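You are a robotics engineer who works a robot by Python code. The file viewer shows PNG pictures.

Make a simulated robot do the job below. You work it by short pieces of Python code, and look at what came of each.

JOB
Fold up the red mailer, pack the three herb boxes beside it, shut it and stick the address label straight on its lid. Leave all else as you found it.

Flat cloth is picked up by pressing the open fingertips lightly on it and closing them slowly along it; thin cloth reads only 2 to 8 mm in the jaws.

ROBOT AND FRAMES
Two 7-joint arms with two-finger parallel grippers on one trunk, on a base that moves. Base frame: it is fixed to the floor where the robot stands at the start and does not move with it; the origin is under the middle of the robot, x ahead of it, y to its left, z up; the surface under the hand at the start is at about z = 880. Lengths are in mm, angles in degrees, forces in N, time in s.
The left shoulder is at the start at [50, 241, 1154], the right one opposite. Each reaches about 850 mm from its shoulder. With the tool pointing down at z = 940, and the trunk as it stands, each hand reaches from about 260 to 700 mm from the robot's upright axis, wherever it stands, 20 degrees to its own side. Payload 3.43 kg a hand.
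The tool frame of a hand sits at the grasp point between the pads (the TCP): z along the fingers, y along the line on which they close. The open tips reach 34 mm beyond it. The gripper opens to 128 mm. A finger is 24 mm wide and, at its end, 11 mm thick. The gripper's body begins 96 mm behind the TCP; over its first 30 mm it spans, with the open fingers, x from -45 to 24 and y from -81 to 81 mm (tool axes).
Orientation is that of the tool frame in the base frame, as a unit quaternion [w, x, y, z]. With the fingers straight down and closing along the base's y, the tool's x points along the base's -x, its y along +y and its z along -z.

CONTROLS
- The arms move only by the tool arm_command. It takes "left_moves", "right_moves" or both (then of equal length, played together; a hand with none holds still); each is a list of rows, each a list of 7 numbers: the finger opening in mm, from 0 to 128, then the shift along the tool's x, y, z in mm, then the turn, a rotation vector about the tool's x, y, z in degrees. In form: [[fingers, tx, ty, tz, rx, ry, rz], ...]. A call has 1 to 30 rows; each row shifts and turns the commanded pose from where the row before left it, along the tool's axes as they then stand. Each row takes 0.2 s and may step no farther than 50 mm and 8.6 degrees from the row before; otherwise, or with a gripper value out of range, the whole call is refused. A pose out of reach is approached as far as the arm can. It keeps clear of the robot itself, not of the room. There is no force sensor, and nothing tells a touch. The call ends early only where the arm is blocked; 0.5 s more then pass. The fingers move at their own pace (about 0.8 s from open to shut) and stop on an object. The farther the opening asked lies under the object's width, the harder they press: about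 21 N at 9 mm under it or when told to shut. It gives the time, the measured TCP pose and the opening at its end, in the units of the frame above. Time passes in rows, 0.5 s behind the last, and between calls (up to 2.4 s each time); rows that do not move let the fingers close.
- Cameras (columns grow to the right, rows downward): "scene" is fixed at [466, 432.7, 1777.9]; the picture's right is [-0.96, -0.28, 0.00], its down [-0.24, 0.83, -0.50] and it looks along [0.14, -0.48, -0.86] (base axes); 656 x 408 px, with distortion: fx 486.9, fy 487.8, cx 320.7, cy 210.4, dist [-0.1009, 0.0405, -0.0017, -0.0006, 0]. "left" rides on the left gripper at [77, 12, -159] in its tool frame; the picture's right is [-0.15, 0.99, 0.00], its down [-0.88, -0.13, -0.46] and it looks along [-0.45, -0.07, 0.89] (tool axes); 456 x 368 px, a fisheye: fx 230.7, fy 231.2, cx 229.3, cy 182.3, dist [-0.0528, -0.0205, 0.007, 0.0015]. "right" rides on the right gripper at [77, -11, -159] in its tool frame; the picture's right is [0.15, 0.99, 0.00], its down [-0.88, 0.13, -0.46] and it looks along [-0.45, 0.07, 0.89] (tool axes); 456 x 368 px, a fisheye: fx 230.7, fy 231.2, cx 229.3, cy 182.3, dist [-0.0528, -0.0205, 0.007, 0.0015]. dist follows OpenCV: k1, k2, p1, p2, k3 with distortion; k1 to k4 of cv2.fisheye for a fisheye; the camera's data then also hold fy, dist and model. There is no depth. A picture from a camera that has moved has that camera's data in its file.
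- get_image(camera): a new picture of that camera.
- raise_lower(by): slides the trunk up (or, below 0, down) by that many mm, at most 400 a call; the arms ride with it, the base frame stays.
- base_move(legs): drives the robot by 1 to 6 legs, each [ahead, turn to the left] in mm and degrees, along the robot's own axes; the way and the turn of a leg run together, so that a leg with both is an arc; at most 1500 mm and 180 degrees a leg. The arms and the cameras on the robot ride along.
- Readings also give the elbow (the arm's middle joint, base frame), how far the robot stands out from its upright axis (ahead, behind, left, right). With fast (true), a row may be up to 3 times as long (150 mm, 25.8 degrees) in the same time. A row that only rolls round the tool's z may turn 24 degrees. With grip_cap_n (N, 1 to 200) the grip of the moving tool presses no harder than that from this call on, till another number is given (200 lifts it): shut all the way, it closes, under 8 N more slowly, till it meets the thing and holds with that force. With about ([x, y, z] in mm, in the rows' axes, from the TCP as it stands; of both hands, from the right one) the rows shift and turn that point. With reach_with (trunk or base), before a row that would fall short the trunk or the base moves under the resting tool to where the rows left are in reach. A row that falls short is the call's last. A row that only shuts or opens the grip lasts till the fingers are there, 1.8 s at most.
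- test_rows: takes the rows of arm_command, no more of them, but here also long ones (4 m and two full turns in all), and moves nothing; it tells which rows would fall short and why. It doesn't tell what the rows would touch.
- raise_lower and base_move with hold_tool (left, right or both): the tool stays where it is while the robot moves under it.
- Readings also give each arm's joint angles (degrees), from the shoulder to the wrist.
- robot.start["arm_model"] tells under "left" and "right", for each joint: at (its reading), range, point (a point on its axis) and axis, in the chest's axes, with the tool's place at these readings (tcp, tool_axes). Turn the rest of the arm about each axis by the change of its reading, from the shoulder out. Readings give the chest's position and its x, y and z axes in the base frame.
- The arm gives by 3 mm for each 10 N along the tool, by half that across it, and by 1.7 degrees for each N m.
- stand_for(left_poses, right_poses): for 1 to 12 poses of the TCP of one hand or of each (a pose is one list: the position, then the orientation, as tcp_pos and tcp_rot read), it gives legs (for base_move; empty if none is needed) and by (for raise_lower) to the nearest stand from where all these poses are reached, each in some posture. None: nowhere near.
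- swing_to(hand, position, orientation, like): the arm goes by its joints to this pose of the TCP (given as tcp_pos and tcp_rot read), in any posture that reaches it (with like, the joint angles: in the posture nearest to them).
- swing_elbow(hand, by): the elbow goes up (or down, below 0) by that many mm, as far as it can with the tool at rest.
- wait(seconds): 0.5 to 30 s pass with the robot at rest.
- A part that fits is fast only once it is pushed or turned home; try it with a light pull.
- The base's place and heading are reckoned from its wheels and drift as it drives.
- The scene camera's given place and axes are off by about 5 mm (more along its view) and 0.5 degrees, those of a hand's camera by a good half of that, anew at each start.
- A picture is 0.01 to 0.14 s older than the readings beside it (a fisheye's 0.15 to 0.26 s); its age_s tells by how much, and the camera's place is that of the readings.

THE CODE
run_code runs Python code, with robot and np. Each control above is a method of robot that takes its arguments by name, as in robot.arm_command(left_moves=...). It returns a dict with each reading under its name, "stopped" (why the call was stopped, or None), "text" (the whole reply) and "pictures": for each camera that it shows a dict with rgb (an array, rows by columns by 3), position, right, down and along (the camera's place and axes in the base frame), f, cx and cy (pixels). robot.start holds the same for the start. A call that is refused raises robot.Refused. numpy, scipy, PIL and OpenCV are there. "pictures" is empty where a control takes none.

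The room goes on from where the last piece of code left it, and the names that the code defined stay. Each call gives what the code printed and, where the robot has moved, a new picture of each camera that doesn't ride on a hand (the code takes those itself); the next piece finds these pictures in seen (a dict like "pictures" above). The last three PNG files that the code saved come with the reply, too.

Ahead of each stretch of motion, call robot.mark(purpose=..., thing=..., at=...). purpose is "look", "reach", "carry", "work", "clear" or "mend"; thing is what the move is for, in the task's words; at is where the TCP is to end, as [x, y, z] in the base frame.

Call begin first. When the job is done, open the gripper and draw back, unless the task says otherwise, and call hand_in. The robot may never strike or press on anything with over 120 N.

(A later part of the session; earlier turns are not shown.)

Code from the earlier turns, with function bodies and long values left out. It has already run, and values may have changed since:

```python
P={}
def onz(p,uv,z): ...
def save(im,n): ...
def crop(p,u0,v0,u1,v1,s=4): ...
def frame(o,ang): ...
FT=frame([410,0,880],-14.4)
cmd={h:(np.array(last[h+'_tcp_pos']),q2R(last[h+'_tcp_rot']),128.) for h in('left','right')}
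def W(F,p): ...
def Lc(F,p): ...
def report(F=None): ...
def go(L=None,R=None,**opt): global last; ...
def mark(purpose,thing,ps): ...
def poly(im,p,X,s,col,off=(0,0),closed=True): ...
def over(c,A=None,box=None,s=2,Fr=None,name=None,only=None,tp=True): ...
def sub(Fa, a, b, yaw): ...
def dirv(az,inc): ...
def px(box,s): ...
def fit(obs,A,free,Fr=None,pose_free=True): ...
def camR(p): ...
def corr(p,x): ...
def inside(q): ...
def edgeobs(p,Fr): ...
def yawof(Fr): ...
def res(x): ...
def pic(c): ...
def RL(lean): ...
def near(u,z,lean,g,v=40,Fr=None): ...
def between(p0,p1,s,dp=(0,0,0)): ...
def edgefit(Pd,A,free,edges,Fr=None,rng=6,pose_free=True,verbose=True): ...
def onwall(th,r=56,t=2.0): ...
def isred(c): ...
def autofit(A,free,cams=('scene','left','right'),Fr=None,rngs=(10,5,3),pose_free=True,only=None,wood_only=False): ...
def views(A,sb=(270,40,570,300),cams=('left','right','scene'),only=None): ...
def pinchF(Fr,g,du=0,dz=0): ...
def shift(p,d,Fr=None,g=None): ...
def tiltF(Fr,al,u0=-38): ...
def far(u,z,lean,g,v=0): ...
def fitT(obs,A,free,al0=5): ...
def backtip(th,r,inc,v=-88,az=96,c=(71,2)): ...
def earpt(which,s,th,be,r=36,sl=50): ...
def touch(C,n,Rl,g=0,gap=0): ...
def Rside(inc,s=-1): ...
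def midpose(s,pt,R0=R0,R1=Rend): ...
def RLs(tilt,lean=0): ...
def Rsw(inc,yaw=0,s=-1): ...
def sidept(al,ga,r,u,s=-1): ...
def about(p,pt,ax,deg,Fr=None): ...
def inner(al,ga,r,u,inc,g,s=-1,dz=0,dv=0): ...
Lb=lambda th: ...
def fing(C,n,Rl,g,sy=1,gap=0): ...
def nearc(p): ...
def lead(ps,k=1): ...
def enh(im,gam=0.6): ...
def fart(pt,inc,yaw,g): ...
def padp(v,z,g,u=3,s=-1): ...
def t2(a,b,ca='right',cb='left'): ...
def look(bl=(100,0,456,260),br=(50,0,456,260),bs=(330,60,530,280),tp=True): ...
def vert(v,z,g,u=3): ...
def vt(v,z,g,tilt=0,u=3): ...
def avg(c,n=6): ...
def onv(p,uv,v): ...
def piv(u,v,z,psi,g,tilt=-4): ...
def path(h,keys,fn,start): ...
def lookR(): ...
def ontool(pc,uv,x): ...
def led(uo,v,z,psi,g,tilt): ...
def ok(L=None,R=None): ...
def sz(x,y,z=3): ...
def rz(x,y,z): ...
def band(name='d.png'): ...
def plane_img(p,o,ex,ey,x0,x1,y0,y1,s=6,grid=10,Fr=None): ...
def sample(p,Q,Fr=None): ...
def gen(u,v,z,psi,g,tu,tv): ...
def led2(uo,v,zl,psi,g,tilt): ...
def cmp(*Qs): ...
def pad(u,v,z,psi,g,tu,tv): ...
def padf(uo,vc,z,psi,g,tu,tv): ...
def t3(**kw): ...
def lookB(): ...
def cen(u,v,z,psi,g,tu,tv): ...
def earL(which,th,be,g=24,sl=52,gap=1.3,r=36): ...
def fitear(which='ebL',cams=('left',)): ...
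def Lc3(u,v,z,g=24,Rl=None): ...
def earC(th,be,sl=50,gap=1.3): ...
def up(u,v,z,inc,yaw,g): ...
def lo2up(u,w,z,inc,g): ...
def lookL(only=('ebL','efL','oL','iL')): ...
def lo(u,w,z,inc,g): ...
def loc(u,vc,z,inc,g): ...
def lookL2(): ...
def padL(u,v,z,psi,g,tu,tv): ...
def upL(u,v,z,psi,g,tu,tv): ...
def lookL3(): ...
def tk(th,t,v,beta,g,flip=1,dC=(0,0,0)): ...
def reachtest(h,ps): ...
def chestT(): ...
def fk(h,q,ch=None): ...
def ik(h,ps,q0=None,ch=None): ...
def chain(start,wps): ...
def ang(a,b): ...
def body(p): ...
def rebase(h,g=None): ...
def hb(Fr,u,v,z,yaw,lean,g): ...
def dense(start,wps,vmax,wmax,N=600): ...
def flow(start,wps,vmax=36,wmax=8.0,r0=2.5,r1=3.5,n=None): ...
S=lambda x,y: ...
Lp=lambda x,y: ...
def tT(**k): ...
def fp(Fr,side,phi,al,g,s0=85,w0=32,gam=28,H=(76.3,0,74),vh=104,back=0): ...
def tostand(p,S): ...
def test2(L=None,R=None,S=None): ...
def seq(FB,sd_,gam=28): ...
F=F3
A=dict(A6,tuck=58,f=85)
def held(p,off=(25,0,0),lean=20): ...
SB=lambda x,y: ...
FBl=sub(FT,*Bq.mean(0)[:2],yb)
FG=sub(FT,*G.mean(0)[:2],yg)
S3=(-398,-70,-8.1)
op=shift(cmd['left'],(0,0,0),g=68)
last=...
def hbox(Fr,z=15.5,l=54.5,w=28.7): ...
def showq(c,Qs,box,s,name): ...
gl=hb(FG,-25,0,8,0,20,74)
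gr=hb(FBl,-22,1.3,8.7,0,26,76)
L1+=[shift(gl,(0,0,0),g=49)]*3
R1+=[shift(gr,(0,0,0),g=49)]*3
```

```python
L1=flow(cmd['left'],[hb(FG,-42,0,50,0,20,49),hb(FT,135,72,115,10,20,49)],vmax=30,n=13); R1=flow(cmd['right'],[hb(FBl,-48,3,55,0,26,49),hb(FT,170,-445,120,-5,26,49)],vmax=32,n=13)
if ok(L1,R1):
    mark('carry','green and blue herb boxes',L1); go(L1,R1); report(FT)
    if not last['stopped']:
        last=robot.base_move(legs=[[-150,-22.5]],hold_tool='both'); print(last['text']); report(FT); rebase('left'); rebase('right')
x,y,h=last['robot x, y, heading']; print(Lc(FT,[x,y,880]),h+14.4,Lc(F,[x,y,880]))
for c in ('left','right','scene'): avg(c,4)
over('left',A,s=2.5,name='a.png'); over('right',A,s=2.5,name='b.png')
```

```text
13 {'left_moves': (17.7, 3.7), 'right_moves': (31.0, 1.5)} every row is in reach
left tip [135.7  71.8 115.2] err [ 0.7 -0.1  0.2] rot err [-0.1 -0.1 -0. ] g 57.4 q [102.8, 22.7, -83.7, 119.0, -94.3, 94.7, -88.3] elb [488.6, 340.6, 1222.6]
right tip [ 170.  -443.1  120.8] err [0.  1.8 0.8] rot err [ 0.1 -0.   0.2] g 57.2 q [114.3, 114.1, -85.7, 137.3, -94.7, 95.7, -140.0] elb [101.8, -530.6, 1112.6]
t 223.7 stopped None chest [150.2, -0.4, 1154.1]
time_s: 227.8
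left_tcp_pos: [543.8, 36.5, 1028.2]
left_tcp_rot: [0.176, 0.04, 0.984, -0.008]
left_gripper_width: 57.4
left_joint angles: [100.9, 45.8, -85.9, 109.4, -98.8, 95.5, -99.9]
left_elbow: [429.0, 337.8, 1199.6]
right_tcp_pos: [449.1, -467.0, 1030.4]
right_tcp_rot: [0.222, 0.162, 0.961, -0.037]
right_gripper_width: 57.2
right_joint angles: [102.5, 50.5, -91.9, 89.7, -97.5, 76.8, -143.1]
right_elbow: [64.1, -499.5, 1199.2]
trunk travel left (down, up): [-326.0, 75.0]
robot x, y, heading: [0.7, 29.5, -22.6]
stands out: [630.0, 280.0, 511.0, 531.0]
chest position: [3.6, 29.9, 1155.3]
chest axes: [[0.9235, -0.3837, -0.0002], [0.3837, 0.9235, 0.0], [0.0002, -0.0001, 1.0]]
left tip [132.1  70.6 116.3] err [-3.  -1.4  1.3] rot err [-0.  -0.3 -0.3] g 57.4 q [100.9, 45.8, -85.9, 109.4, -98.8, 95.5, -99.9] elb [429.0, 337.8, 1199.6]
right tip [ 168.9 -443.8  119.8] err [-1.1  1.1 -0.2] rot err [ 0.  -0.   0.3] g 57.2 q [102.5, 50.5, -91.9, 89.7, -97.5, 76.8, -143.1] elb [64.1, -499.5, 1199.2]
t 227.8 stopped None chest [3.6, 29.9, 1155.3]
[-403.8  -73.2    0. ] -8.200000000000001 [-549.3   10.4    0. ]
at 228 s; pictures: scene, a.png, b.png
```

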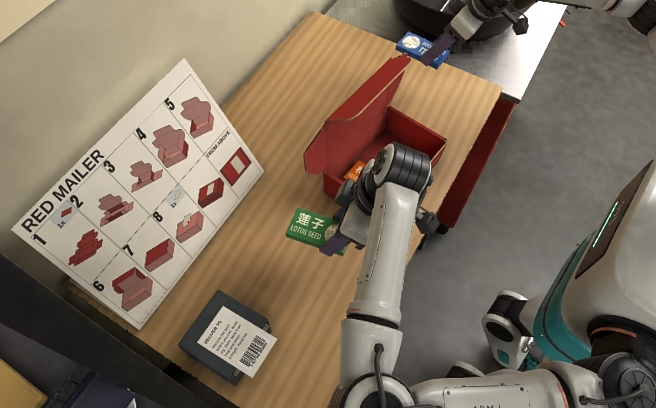

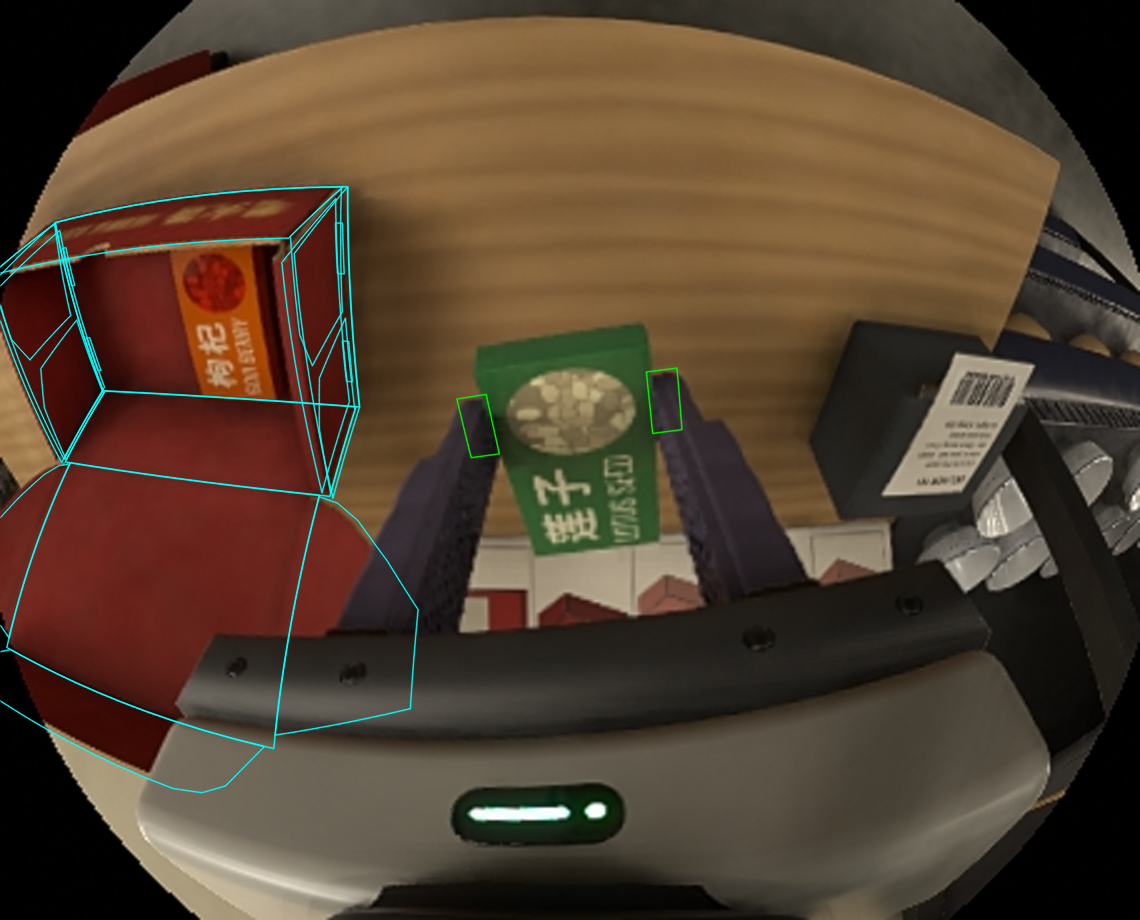

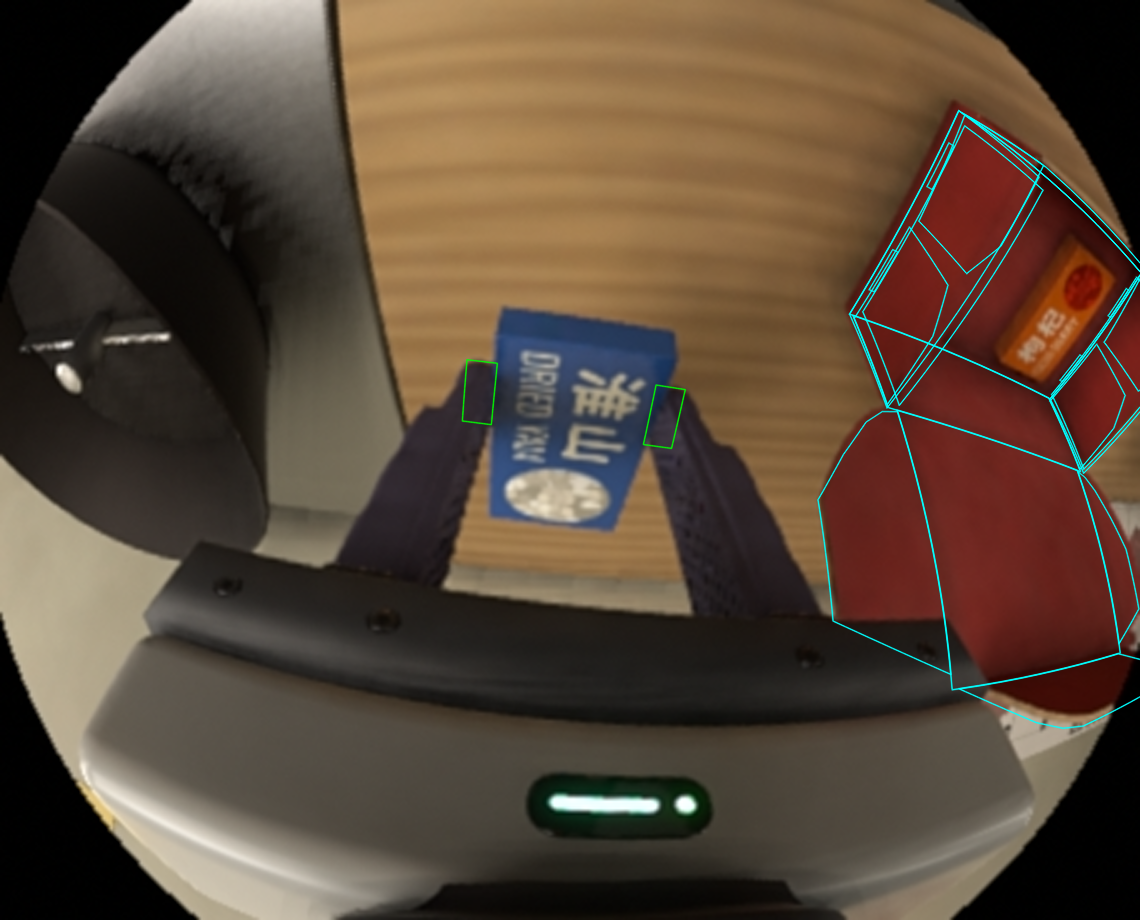

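```python
Fh,_=autofit(A,['lid'],cams=('left','right'),only=('lid','flL','flR','front','oL','oR'),rngs=(5,3))
pr=hb(F,-18,-38,11.4,0,26,49)
R1=flow(cmd['right'],[hb(F,-5,-180,120,0,26,49),hb(F,-21,-52,104,0,26,49),hb(F,-18,-38,45,0,26,49),pr],vmax=30,r1=5)
for p in R1[::2]: print(np.round([Lc(F,x) for x in held(p,(22,0,0),26)]).astype(int).tolist())
if ok(None,R1): mark('carry','blue herb box',R1); go(None,R1); report(F)
for c in ('left','right','scene'): avg(c,3)
over('left',A,s=3,box=(0,30,300,330),name='a.png',only=('front','back','oL','oR')); over('right',A,s=3,box=(30,0,430,280),name='b.png',only=('front','back','oL','oR'))
```

```text
T [ 137.  -164.3    0. ] yaw -8.5 {'lid': 0.5} n 83 med 0.61
[[34, -302, 112], [31, -244, 112], [142, -296, 112], [139, -238, 112]]
[[1, -269, 112], [-1, -211, 112], [109, -266, 112], [107, -208, 112]]
[[-31, -222, 112], [-31, -164, 112], [77, -222, 112], [77, -164, 112]]
[[-47, -169, 111], [-47, -111, 111], [61, -169, 111], [61, -111, 111]]
[[-53, -114, 105], [-53, -56, 105], [55, -114, 105], [55, -56, 105]]
[[-51, -73, 77], [-51, -15, 77], [57, -73, 77], [57, -15, 77]]
[[-50, -67, 31], [-50, -9, 31], [58, -67, 31], [58, -9, 31]]
[[-50, -67, 7], [-50, -9, 7], [58, -67, 7], [58, -9, 7]]
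16 {'right_moves': (27.9, 1.0)} every row is in reach
left tip [-39.1 228.4 116.4] err [-0.   0.1  0.1] rot err [0. 0. 0.] g 57.4 q [100.8, 45.8, -85.9, 109.4, -98.9, 95.4, -99.8] elb [431.1, 340.8, 1198.6]
right tip [-17.1 -37.5  11.9] err [1.  0.4 0.5] rot err [0.  0.1 0.3] g 57.2 q [94.5, 22.1, -98.9, 103.3, -113.7, 78.7, -95.0] elb [192.4, -414.3, 1174.7]
t 231.3 stopped None chest [3.9, 29.6, 1156.4]
at 231 s; pictures: scene, a.png, b.png
```

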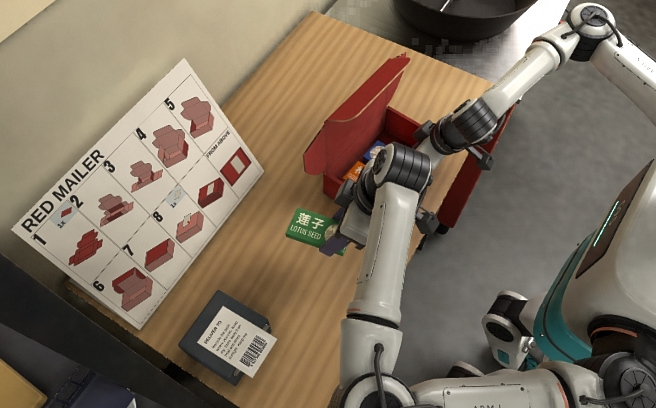

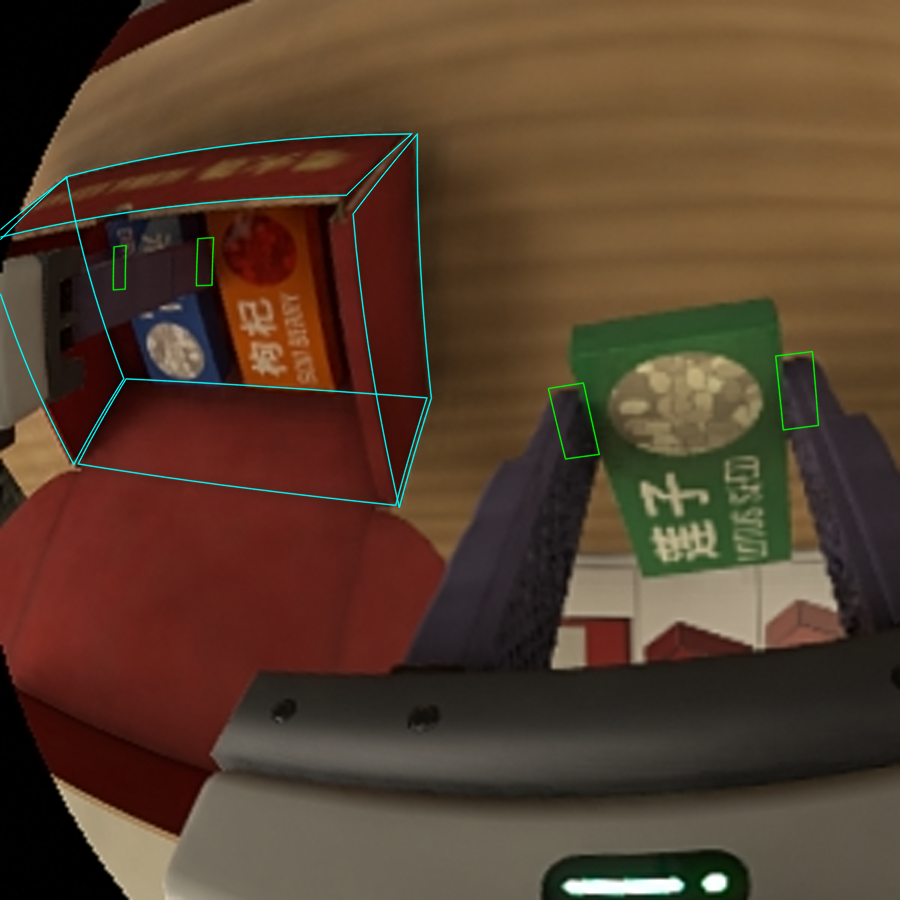

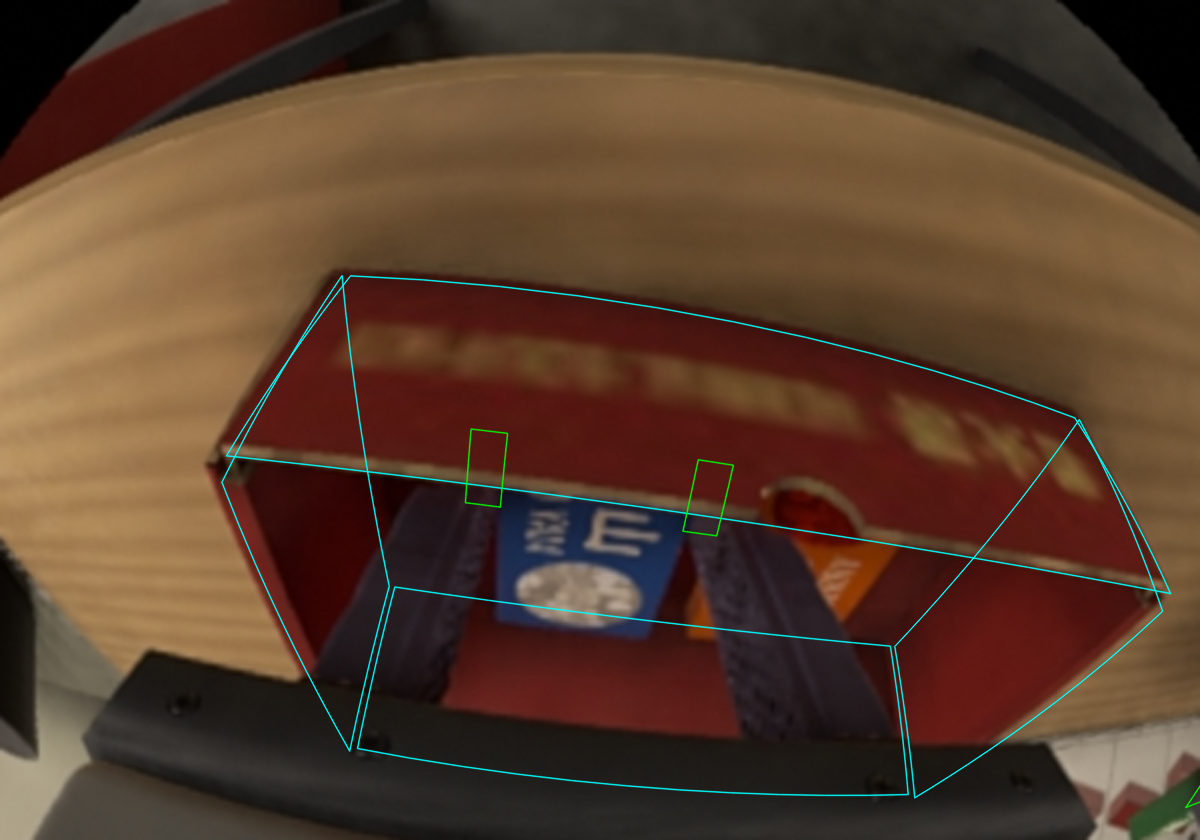

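```python
Fscene=F; F=Fh; A['lid']=-1.5
op=shift(cmd['right'],(0,0,0),g=63)
preR=shift(fp(F,-1,-2,0,46),(0,-60,26))
R1=[op]+flow(op,[hb(F,-26,-37,50,0,26,63),hb(F,-36,-75,112,-4,26,60),hb(F,-5,-195,165,-42,14,52),preR],vmax=32)
pg=hb(F,-21,1.5,27,0,20,49)
L1=[cmd['left']]*6+flow(cmd['left'],[hb(F,-26,120,116,4,20,49),hb(F,-23,20,104,0,20,49),hb(F,-21,1.5,55,0,20,49),pg],vmax=28,r1=5)
for i in range(0,len(L1),2):
    j=min(i,len(R1)-1); B=body(R1[j]); print(i,np.round([Lc(F,x) for x in held(L1[i])]).astype(int).tolist(),np.round(Lc(F,R1[j][0])),np.round(B[8:12]).astype(int).tolist())
print(ok(L1,R1))
```

```text
0 [[-58, 195, 108], [-76, 250, 108], [45, 229, 109], [27, 284, 109]] [-32. -35.  42.] [[-6, -77, 17], [-6, 8, 17], [-27, -77, 6], [-28, 8, 6]]
2 [[-58, 195, 108], [-76, 250, 108], [45, 229, 109], [27, 284, 109]] [-38. -36.  70.] [[-12, -78, 45], [-13, 7, 45], [-34, -78, 34], [-34, 7, 34]]
4 [[-58, 195, 108], [-76, 250, 108], [45, 229, 109], [27, 284, 109]] [-51. -59. 125.] [[-27, -101, 100], [-24, -18, 100], [-48, -101, 89], [-45, -17, 89]]
6 [[-57, 189, 108], [-74, 244, 108], [46, 220, 109], [29, 276, 109]] [ -42. -105.  164.] [[-25, -149, 138], [-9, -71, 139], [-47, -145, 128], [-31, -66, 129]]
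8 [[-55, 149, 108], [-66, 206, 108], [51, 168, 108], [40, 226, 108]] [ -26. -152.  185.] [[-22, -196, 156], [12, -127, 158], [-42, -186, 148], [-8, -117, 150]]
10 [[-53, 100, 108], [-58, 158, 108], [54, 109, 108], [49, 167, 108]] [ -12. -188.  197.] [[-21, -229, 167], [28, -173, 168], [-38, -214, 162], [10, -158, 162]]
12 [[-52, 50, 106], [-54, 108, 106], [56, 54, 106], [54, 112, 106]] [   4. -208.  205.] [[-17, -242, 173], [42, -201, 173], [-31, -222, 170], [28, -181, 170]]
14 [[-52, 1, 99], [-53, 59, 99], [56, 1, 99], [55, 59, 99]] [  26. -218.  211.] [[-3, -241, 176], [62, -214, 176], [-12, -219, 177], [53, -192, 177]]
16 [[-50, -26, 62], [-50, 32, 62], [58, -26, 62], [58, 32, 62]] [  50. -220.  214.] [[17, -230, 178], [85, -216, 178], [12, -207, 184], [80, -193, 183]]
18 [[-50, -28, 31], [-50, 31, 31], [58, -27, 31], [58, 31, 31]] [  72. -215.  215.] [[37, -214, 180], [105, -210, 178], [36, -192, 189], [104, -189, 188]]
20 [[-50, -28, 19], [-50, 31, 19], [58, -27, 19], [58, 31, 19]] [  80. -212.  215.] [[45, -207, 181], [113, -207, 178], [45, -185, 192], [113, -185, 189]]
21 {'left_moves': (25.3, 3.8), 'right_moves': (31.3, 7.8)} every row is in reach
True
at 231 s; pictures: scene
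```

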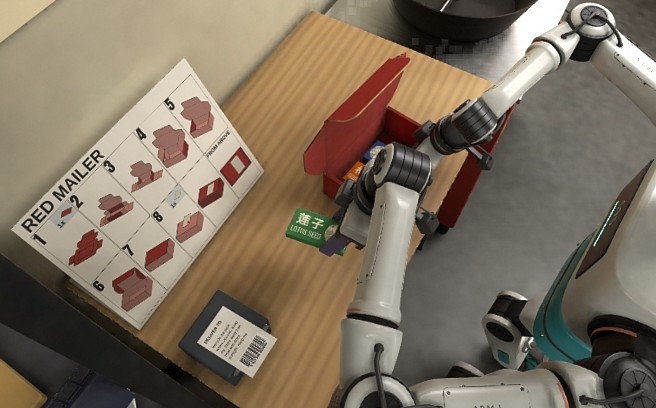

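```python
mark('carry','green herb box',L1); go(L1,R1); report(F)
for c in ('left','right','scene'): avg(c,3)
over('left',A,s=3,box=(30,0,430,280),name='a.png',only=('front','back','oL','oR')); over('right',A,s=3,box=(30,0,430,290),name='b.png',only=('front','back','oR','flR','lid','tuck'))
```

```text
left tip [-20.1   1.9  25.9] err [ 0.8  0.4 -1.1] rot err [-0.1 -0.2 -0. ] g 57.4 q [92.4, 11.0, -91.9, 90.4, -107.5, 84.7, -99.7] elb [441.3, 150.3, 1166.5]
right tip [  79.8 -195.3  184.4] err [ 0.6  0.8 -0.5] rot err [-0.2 -0.1  0.2] g 46.4 q [103.3, 18.3, -82.9, 18.9, -67.6, 105.1, -81.0] elb [196.4, -396.9, 1224.3]
t 236.3 stopped None chest [2.3, 29.8, 1155.1]
at 236 s; pictures: scene, a.png, b.png
```

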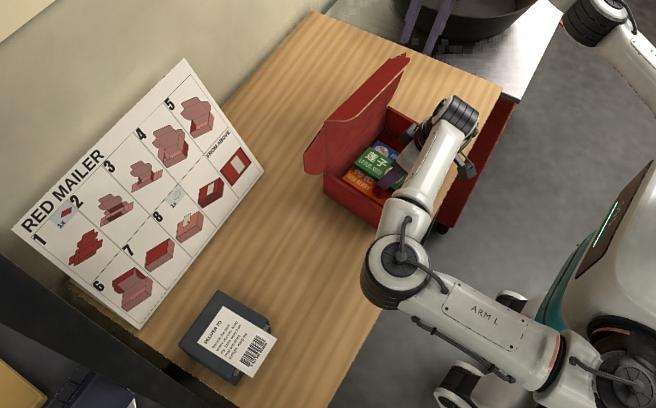

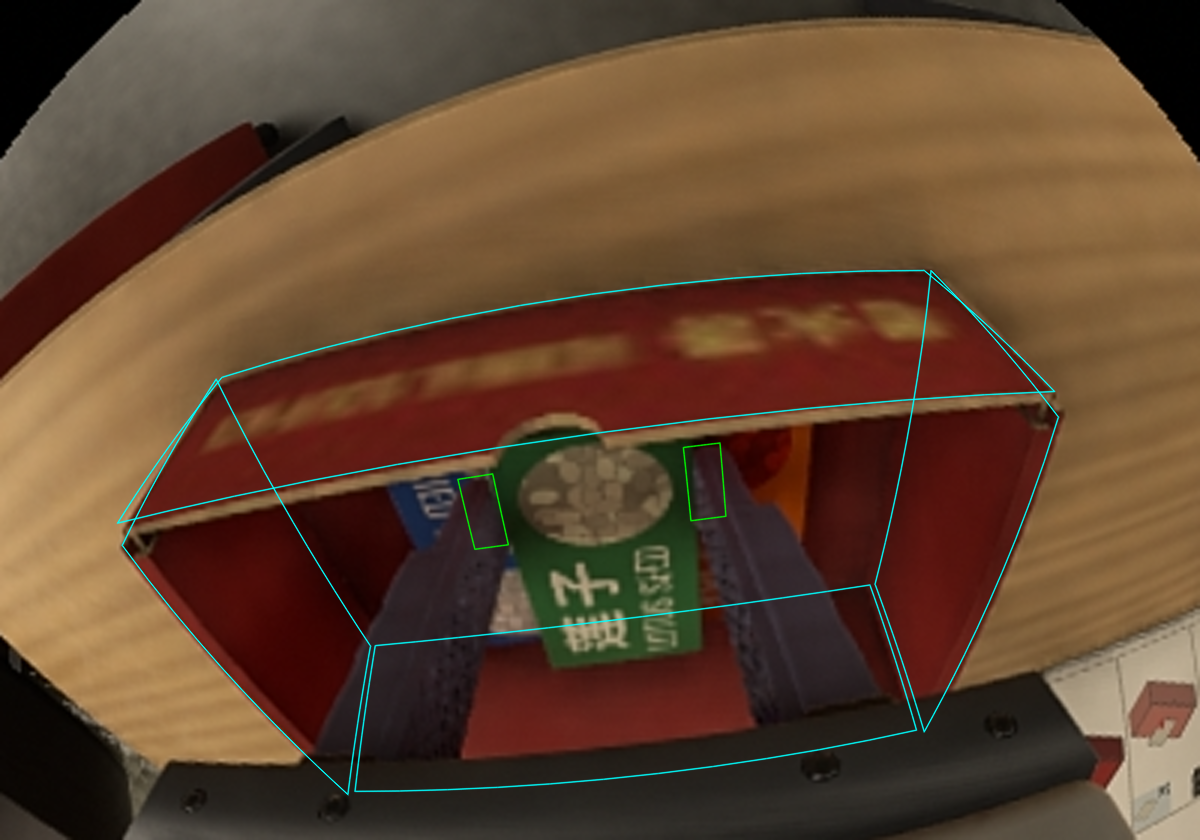

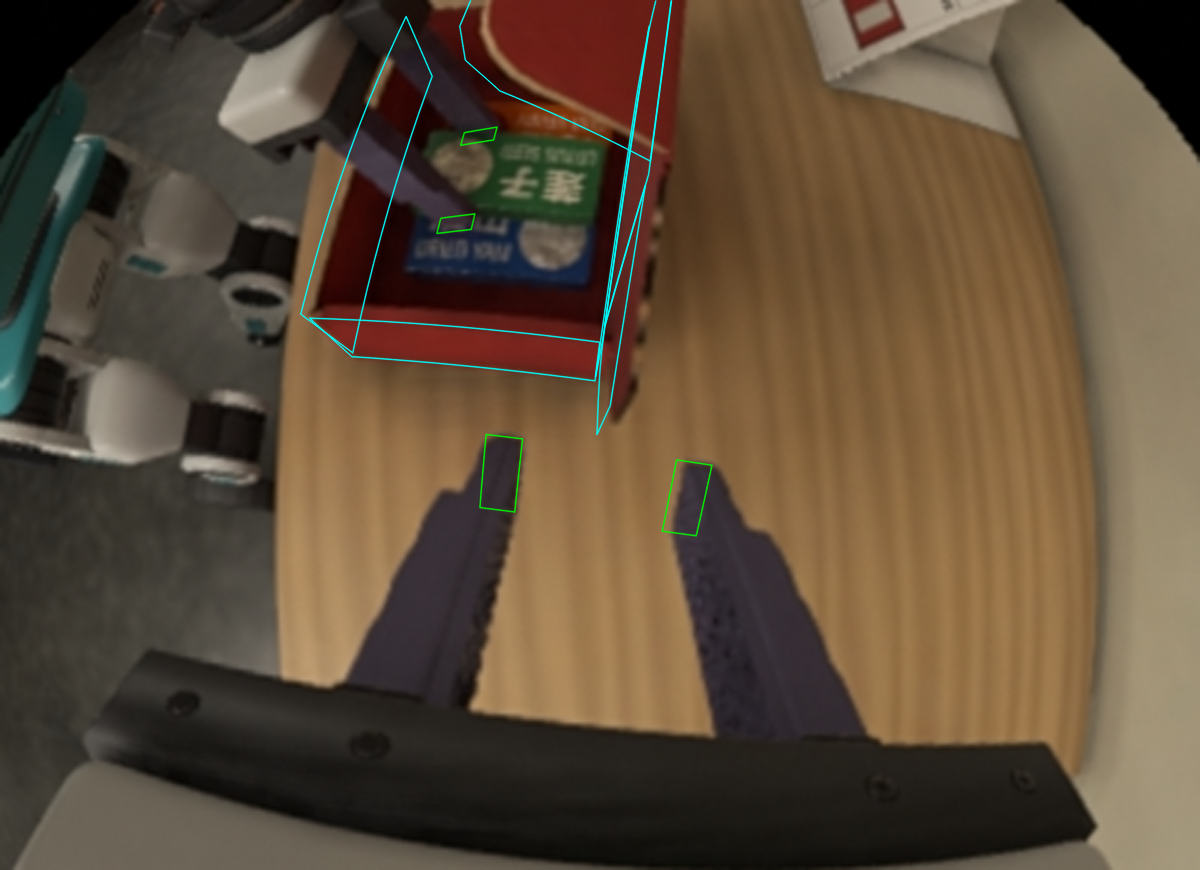

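```python
op=shift(cmd['left'],(0,0,0),g=66)
preL=shift(fp(F,1,-2,0,46),(2,60,24))
L1=[op]+flow(op,[hb(F,-28,4,62,0,20,66),hb(F,-36,60,118,6,20,60),hb(F,-5,195,165,42,12,52),preL],vmax=34)
for p in L1[::2]: print(np.round(body(p)[8:12]).astype(int).tolist())
if ok(L1): mark('reach','red mailer: lid side flaps',L1); go(L1); report(F)
for c in ('left','right','scene'): avg(c,5)
over('left',A,s=4,box=(100,0,400,230),name='a.png',only=('front','back','oL','flL','lid','tuck')); over('right',A,s=4,box=(60,0,360,230),name='b.png',only=('front','back','oR','flR','lid','tuck'))
over('scene',A,s=5,box=(290,30,470,240),name='c.png',Fr=Fscene)
```

```text
[[-10, -42, 31], [-10, 46, 31], [-32, -43, 23], [-32, 46, 23]]
[[-16, -41, 60], [-16, 47, 60], [-38, -41, 52], [-38, 47, 52]]
[[-21, -1, 109], [-26, 83, 109], [-43, -2, 101], [-48, 82, 101]]
[[-14, 62, 139], [-32, 140, 139], [-36, 57, 131], [-54, 135, 131]]
[[4, 129, 157], [-31, 197, 157], [-16, 118, 150], [-52, 186, 150]]
[[28, 175, 167], [-21, 230, 167], [11, 159, 162], [-39, 215, 162]]
[[56, 194, 172], [-3, 234, 172], [43, 174, 170], [-16, 215, 169]]
[[79, 205, 175], [14, 232, 174], [69, 183, 177], [5, 210, 175]]
[[97, 210, 176], [29, 223, 176], [92, 187, 182], [25, 201, 182]]
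[[110, 208, 176], [42, 212, 178], [109, 187, 186], [41, 190, 187]]
[[115, 207, 176], [47, 207, 179], [115, 185, 187], [47, 185, 190]]
21 {'left_moves': (32.1, 7.6)} every row is in reach
left tip [ 82.6 196.8 181.8] err [ 1.3  0.9 -1.3] rot err [-0.2 -0.1 -0.3] g 46.7 q [102.3, 13.8, -78.1, 15.2, -72.0, 104.9, -81.0] elb [439.7, 170.2, 1223.2]
right tip [  80.  -195.7  184.5] err [ 0.7  0.5 -0.4] rot err [-0.3 -0.1  0.1] g 46.4 q [103.3, 18.2, -83.0, 18.9, -67.7, 105.1, -81.1] elb [196.4, -396.9, 1224.3]
t 241.4 stopped None chest [2.3, 29.9, 1155.1]
at 241 s; pictures: scene, a.png, b.png, c.png
```

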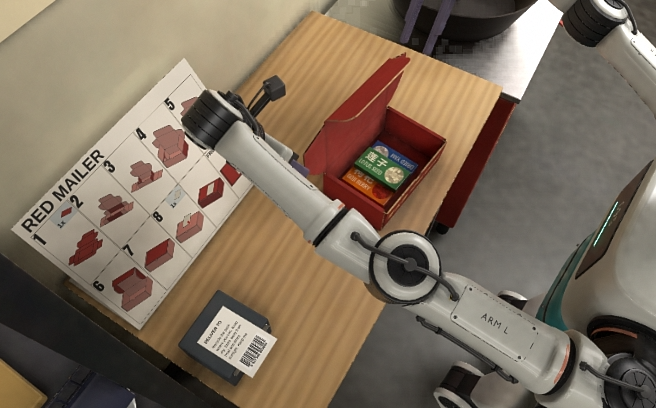

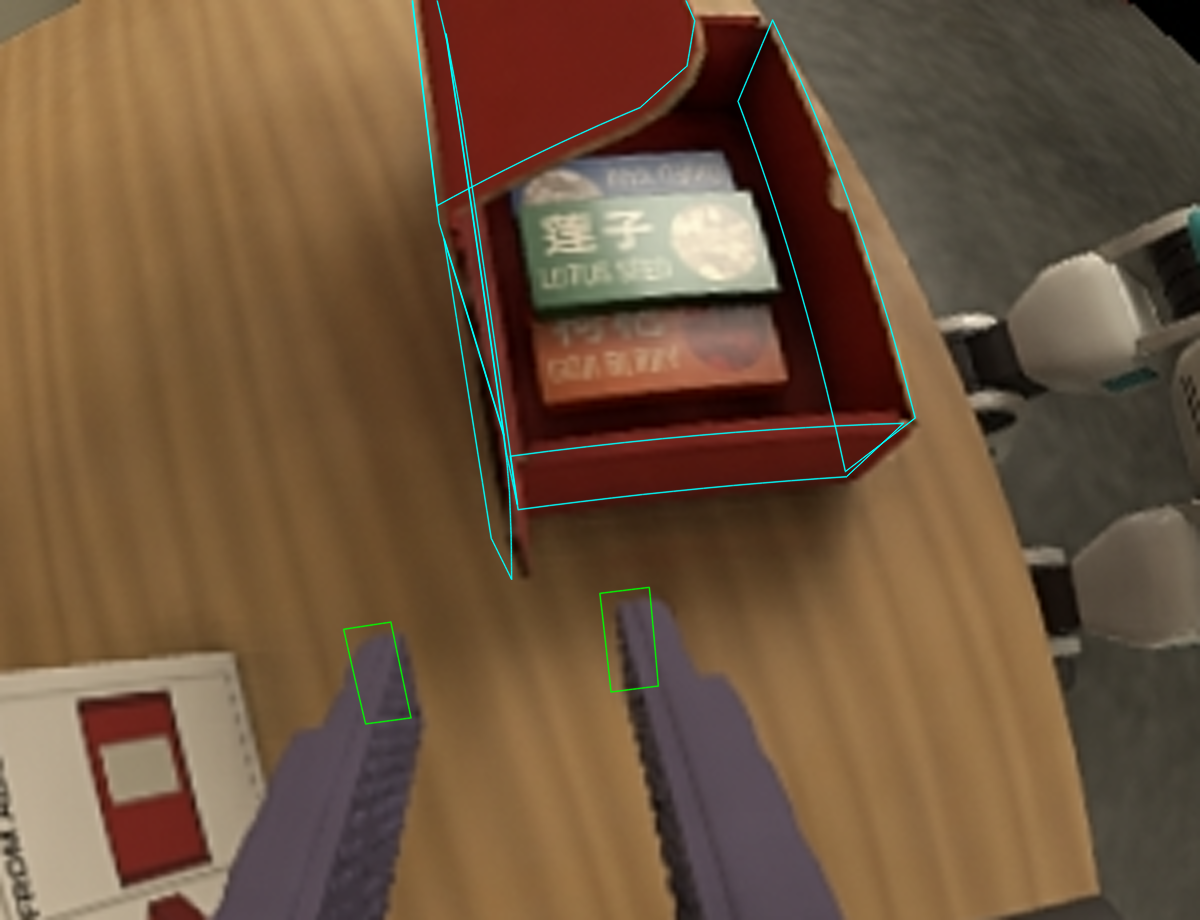

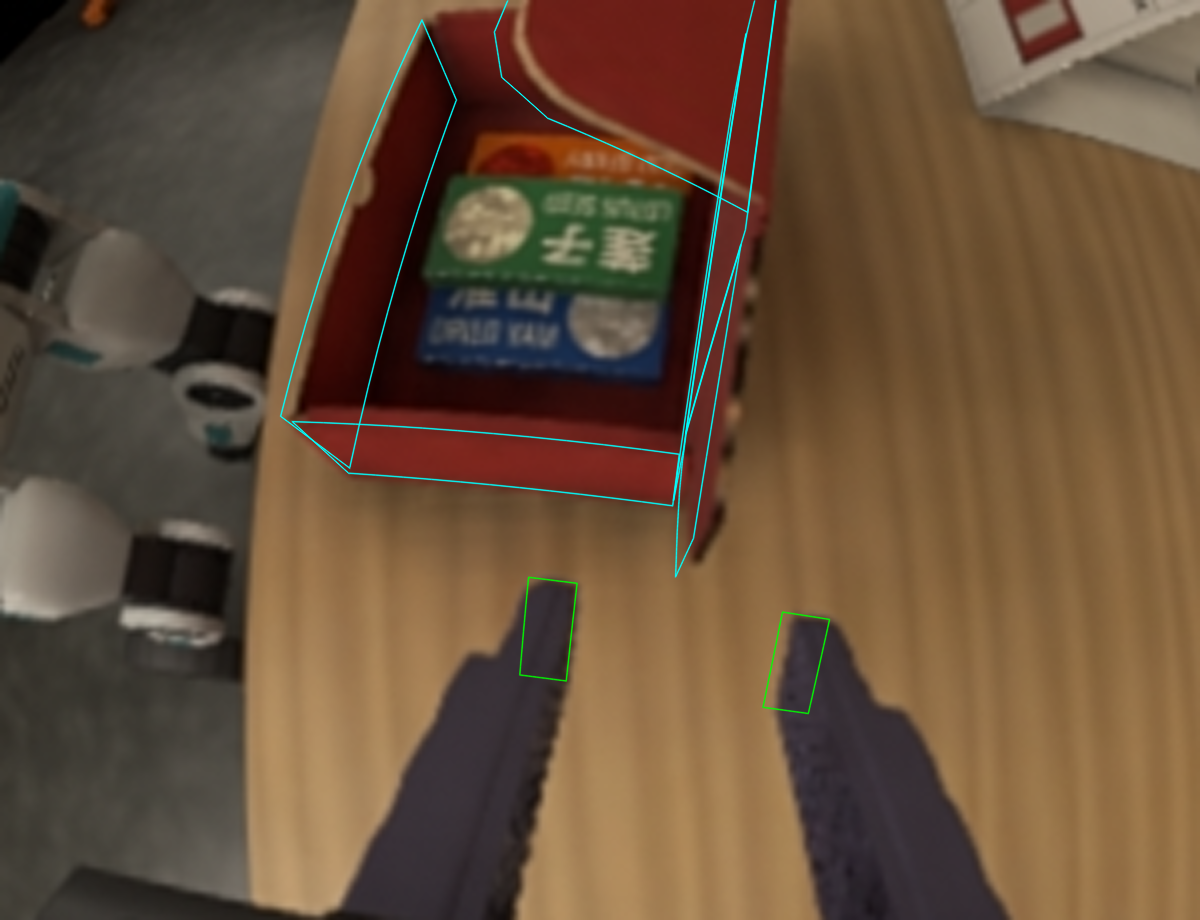

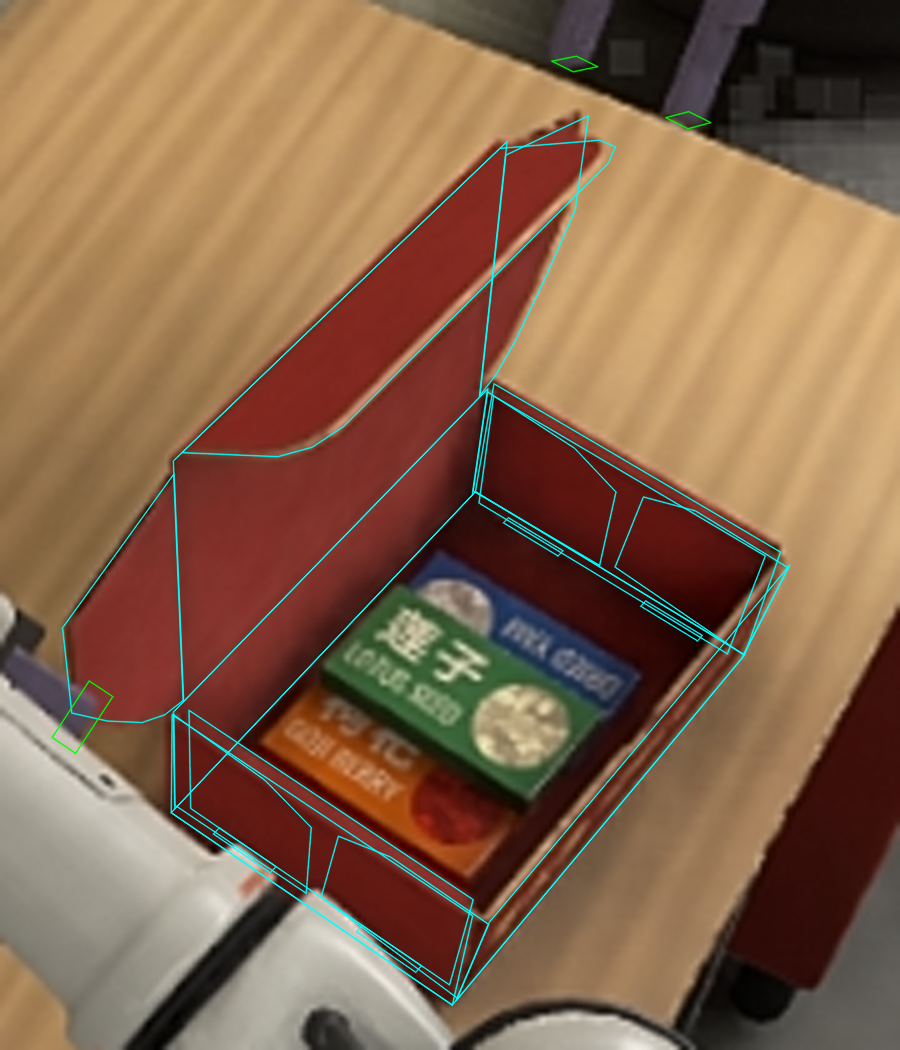

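```python
pan=('lid','flL','flR','front','back','oL','oR')
_,As=autofit(A,['lid','flL','flR','f'],cams=('scene',),Fr=Fscene,only=pan,rngs=(5,3))
FLc,AL=autofit(dict(A,lid=As['lid']),[],cams=('left',),only=pan,rngs=(8,5,3))
FRc,AR=autofit(dict(A,lid=As['lid']),[],cams=('right',),only=pan,rngs=(8,5,3))
Fb,Ab=autofit(dict(A,lid=As['lid']),['lid'],cams=('left','right'),only=pan,rngs=(8,5,3))
over('left',AL,s=4,box=(100,0,400,230),name='a.png',only=('front','back','oL','flL','lid','tuck'),Fr=FLc); over('right',AR,s=4,box=(60,0,360,230),name='b.png',only=('front','back','oR','flR','lid','tuck'),Fr=FRc)
```

```text
T [ 139.3 -162.1    0. ] yaw -7.7 {'lid': -2.1, 'flL': 0.0, 'flR': -0.7, 'f': 89.2} n 81 med 0.47
T [ 141.5 -156.9    0. ] yaw -5.4 {} n 44 med 1.11
T [ 140.6 -167.7    0. ] yaw -8.5 {} n 56 med 1.08
T [ 142.7 -168.8    0. ] yaw -6.1 {'lid': 0.4} n 94 med 1.65
at 241 s; pictures: a.png, b.png
```

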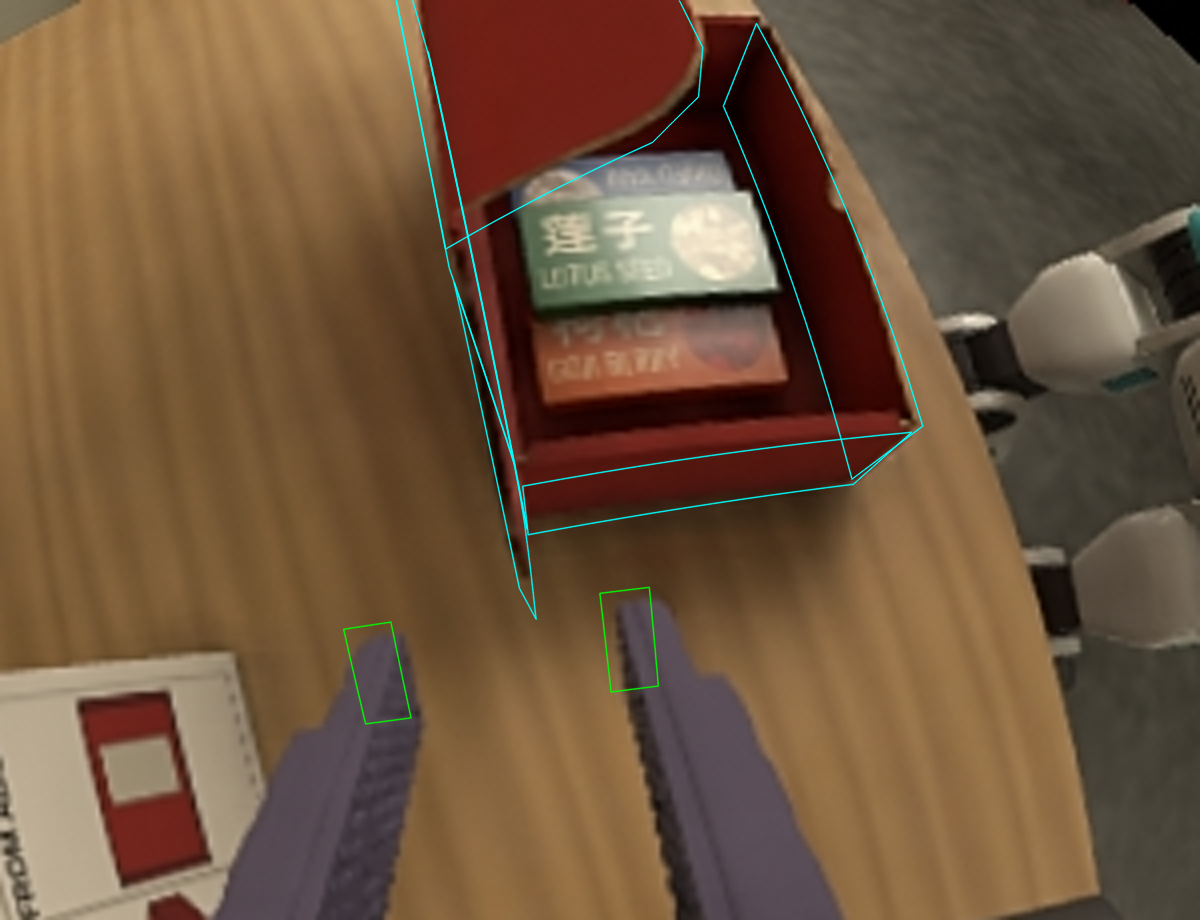

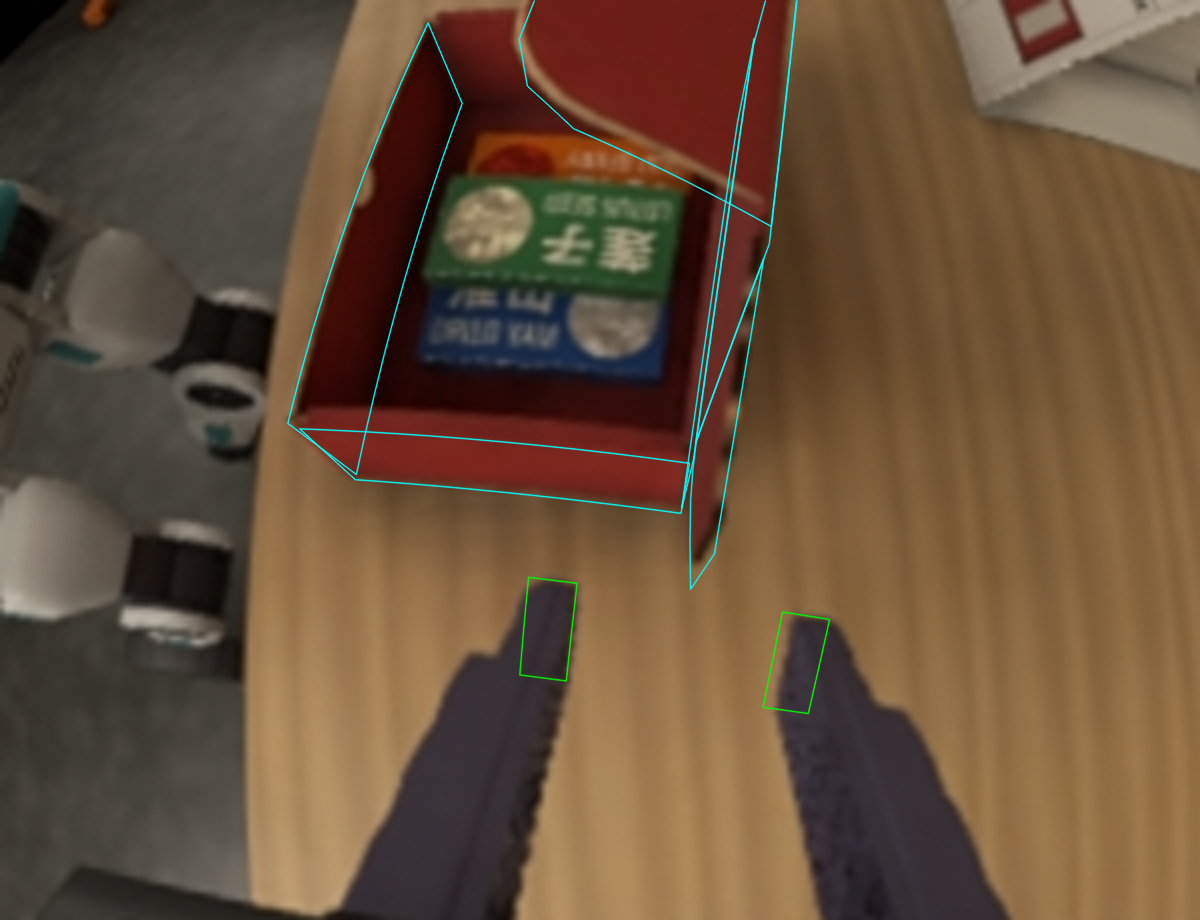

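```python
def oz(c,uv,z): return np.round(Lc(F,onz(P[c],np.array(uv,float)-.5,880+z).ravel()),1)
Lq=lambda x,y:(100+x/4,y/4); Rq=lambda x,y:(60+x/4,y/4)
print('L tuck root',oz('left',Lq(462,207),220),'R tuck root',oz('right',Rq(762,200),220))
print('L flap low corner',oz('left',Lq(528,578),137),'R',oz('right',Rq(697,562),137))
print('L flap top corner',oz('left',Lq(512,537),189),'R',oz('right',Rq(722,518),189))
print('front top L',oz('left',Lq(912,420),74),oz('right',Rq(430,20),74),t3(left=Lq(912,420),right=Rq(430,20)))
print('front top R',oz('left',Lq(762,20),74),oz('right',Rq(290,415),74),t3(left=Lq(762,20),right=Rq(290,415)))
print('base',oz('left',Lq(848,482),0),oz('right',Rq(352,475),0),'side top rear',oz('left',Lq(523,457),76),oz('right',Rq(688,452),76))
print('green',t3(left=Lq(752,192),right=Rq(424,272)),t3(left=Lq(779,290),right=Rq(451,176)),t3(left=Lq(534,307),right=Rq(686,193)),t3(left=Lq(519,205),right=Rq(672,291)))
save(enh(crop(P['left'],195,30,255,160,8)),'a.png'); save(enh(crop(P['right'],210,30,270,160,8)),'b.png')
```

```text
L tuck root [ 77.4 102.5 220. ] R tuck root [ 85.4 -96.9 220. ]
L flap low corner [ 74.6 171.2 137. ] R [  84.4 -165.9  137. ]
L flap top corner [ 76.8 171.4 189. ] R [  87.1 -165.4  189. ]
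front top L [-80.1 113.   74. ] [-77.4 112.8  74. ] (array([-78.7, 113.2,  74.1]), array([1.2, 1.2]))
front top R [ -76.2 -112.8   74. ] [ -77.7 -111.6   74. ] (array([ -76.5, -112.1,   75. ]), array([0.7, 0.7]))
base [-75.6 117.2   0. ] [ -73.5 -115.5    0. ] side top rear [ 70.6 115.9  76. ] [  78.  -113.7   76. ]
green (array([-52.5, -23.4,  31.7]), array([1.5, 1.5])) (array([-52.3,  33.1,  32.3]), array([0.4, 0.4])) (array([58.2, 32.3, 31.4]), array([2., 2.])) (array([ 58.3, -24.2,  32.1]), array([3.1, 3.1]))
at 241 s; pictures: a.png, b.png
```

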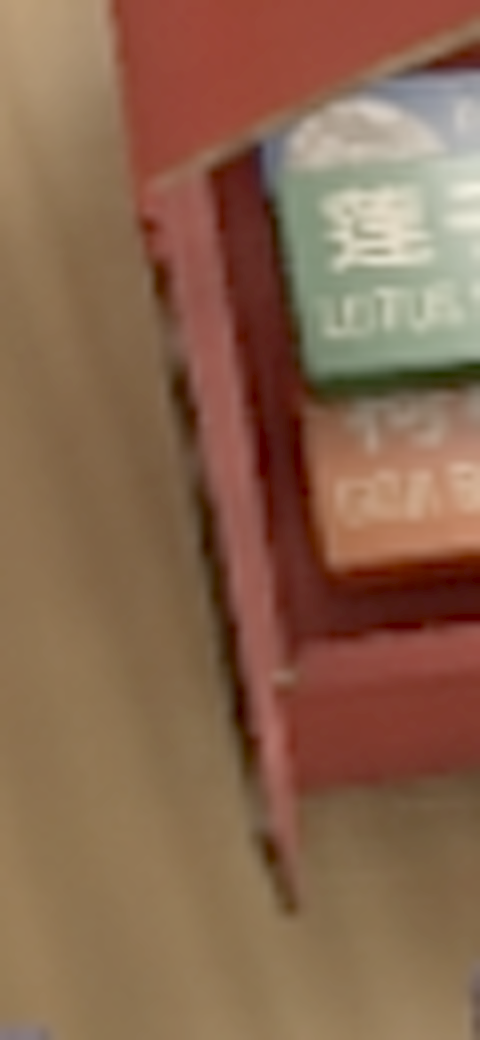

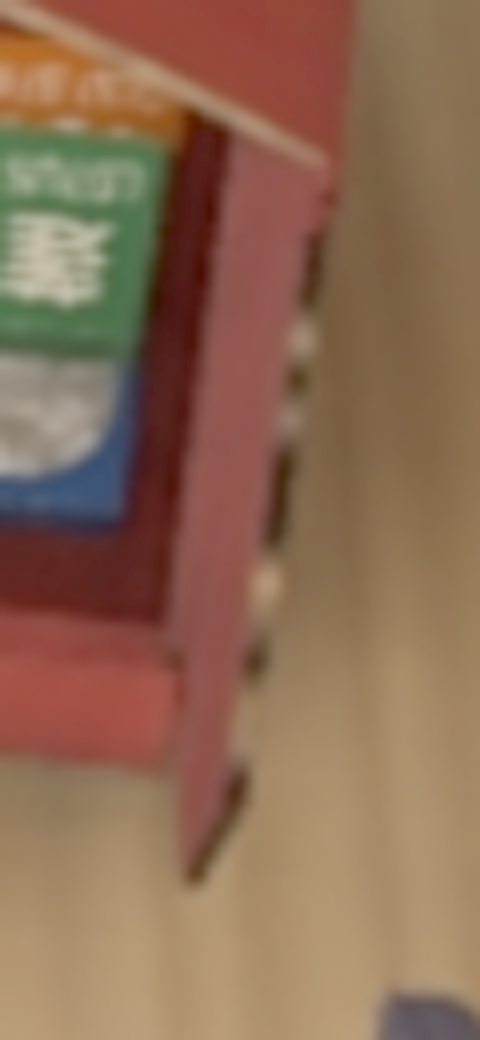

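```python
F=frame(W(F,[1,1.5,0]),yawof(F)+0.8)
gL=shift(fp(F,1,-2.3,0,24),(-1,0,0)); gR=shift(fp(F,-1,-2.3,0,24),(1,0,0))
L1=flow(cmd['left'],[gL],vmax=18,n=7)+[shift(gL,(0,0,0),g=0)]; R1=flow(cmd['right'],[gR],vmax=18,n=7)+[shift(gR,(0,0,0),g=0)]
if ok(L1,R1): mark('reach','red mailer: lid side flaps',L1); go(L1,R1); report(F)
for c in ('left','right','scene'): avg(c,3)
A.update(lid=-1.3,flL=0,flR=0,f=87)
over('left',A,s=4,box=(100,0,400,230),name='a.png',only=('front','back','oL','flL','lid','tuck')); over('right',A,s=4,box=(60,0,360,230),name='b.png',only=('front','back','oR','flR','lid','tuck'))
```

```text
8 {'left_moves': (14.3, 0.2), 'right_moves': (15.6, 0.2)} every row is in reach
left tip [ 80.3 137.6 157.1] err [ 1.5  1.6 -1.8] rot err [-0.1 -0.1  0. ] g 2.5 q [98.1, 16.9, -77.1, 32.9, -71.0, 97.4, -67.7] elb [443.2, 183.0, 1204.1]
right tip [  81.2 -136.5  160.1] err [ 0.4 -0.3  1.3] rot err [-0.3 -0.1 -0.1] g 2.4 q [100.2, 15.7, -82.2, 25.8, -67.1, 99.3, -74.0] elb [207.3, -386.6, 1209.9]
t 243.9 stopped None chest [2.3, 29.8, 1155.1]
at 244 s; pictures: scene, a.png, b.png
```

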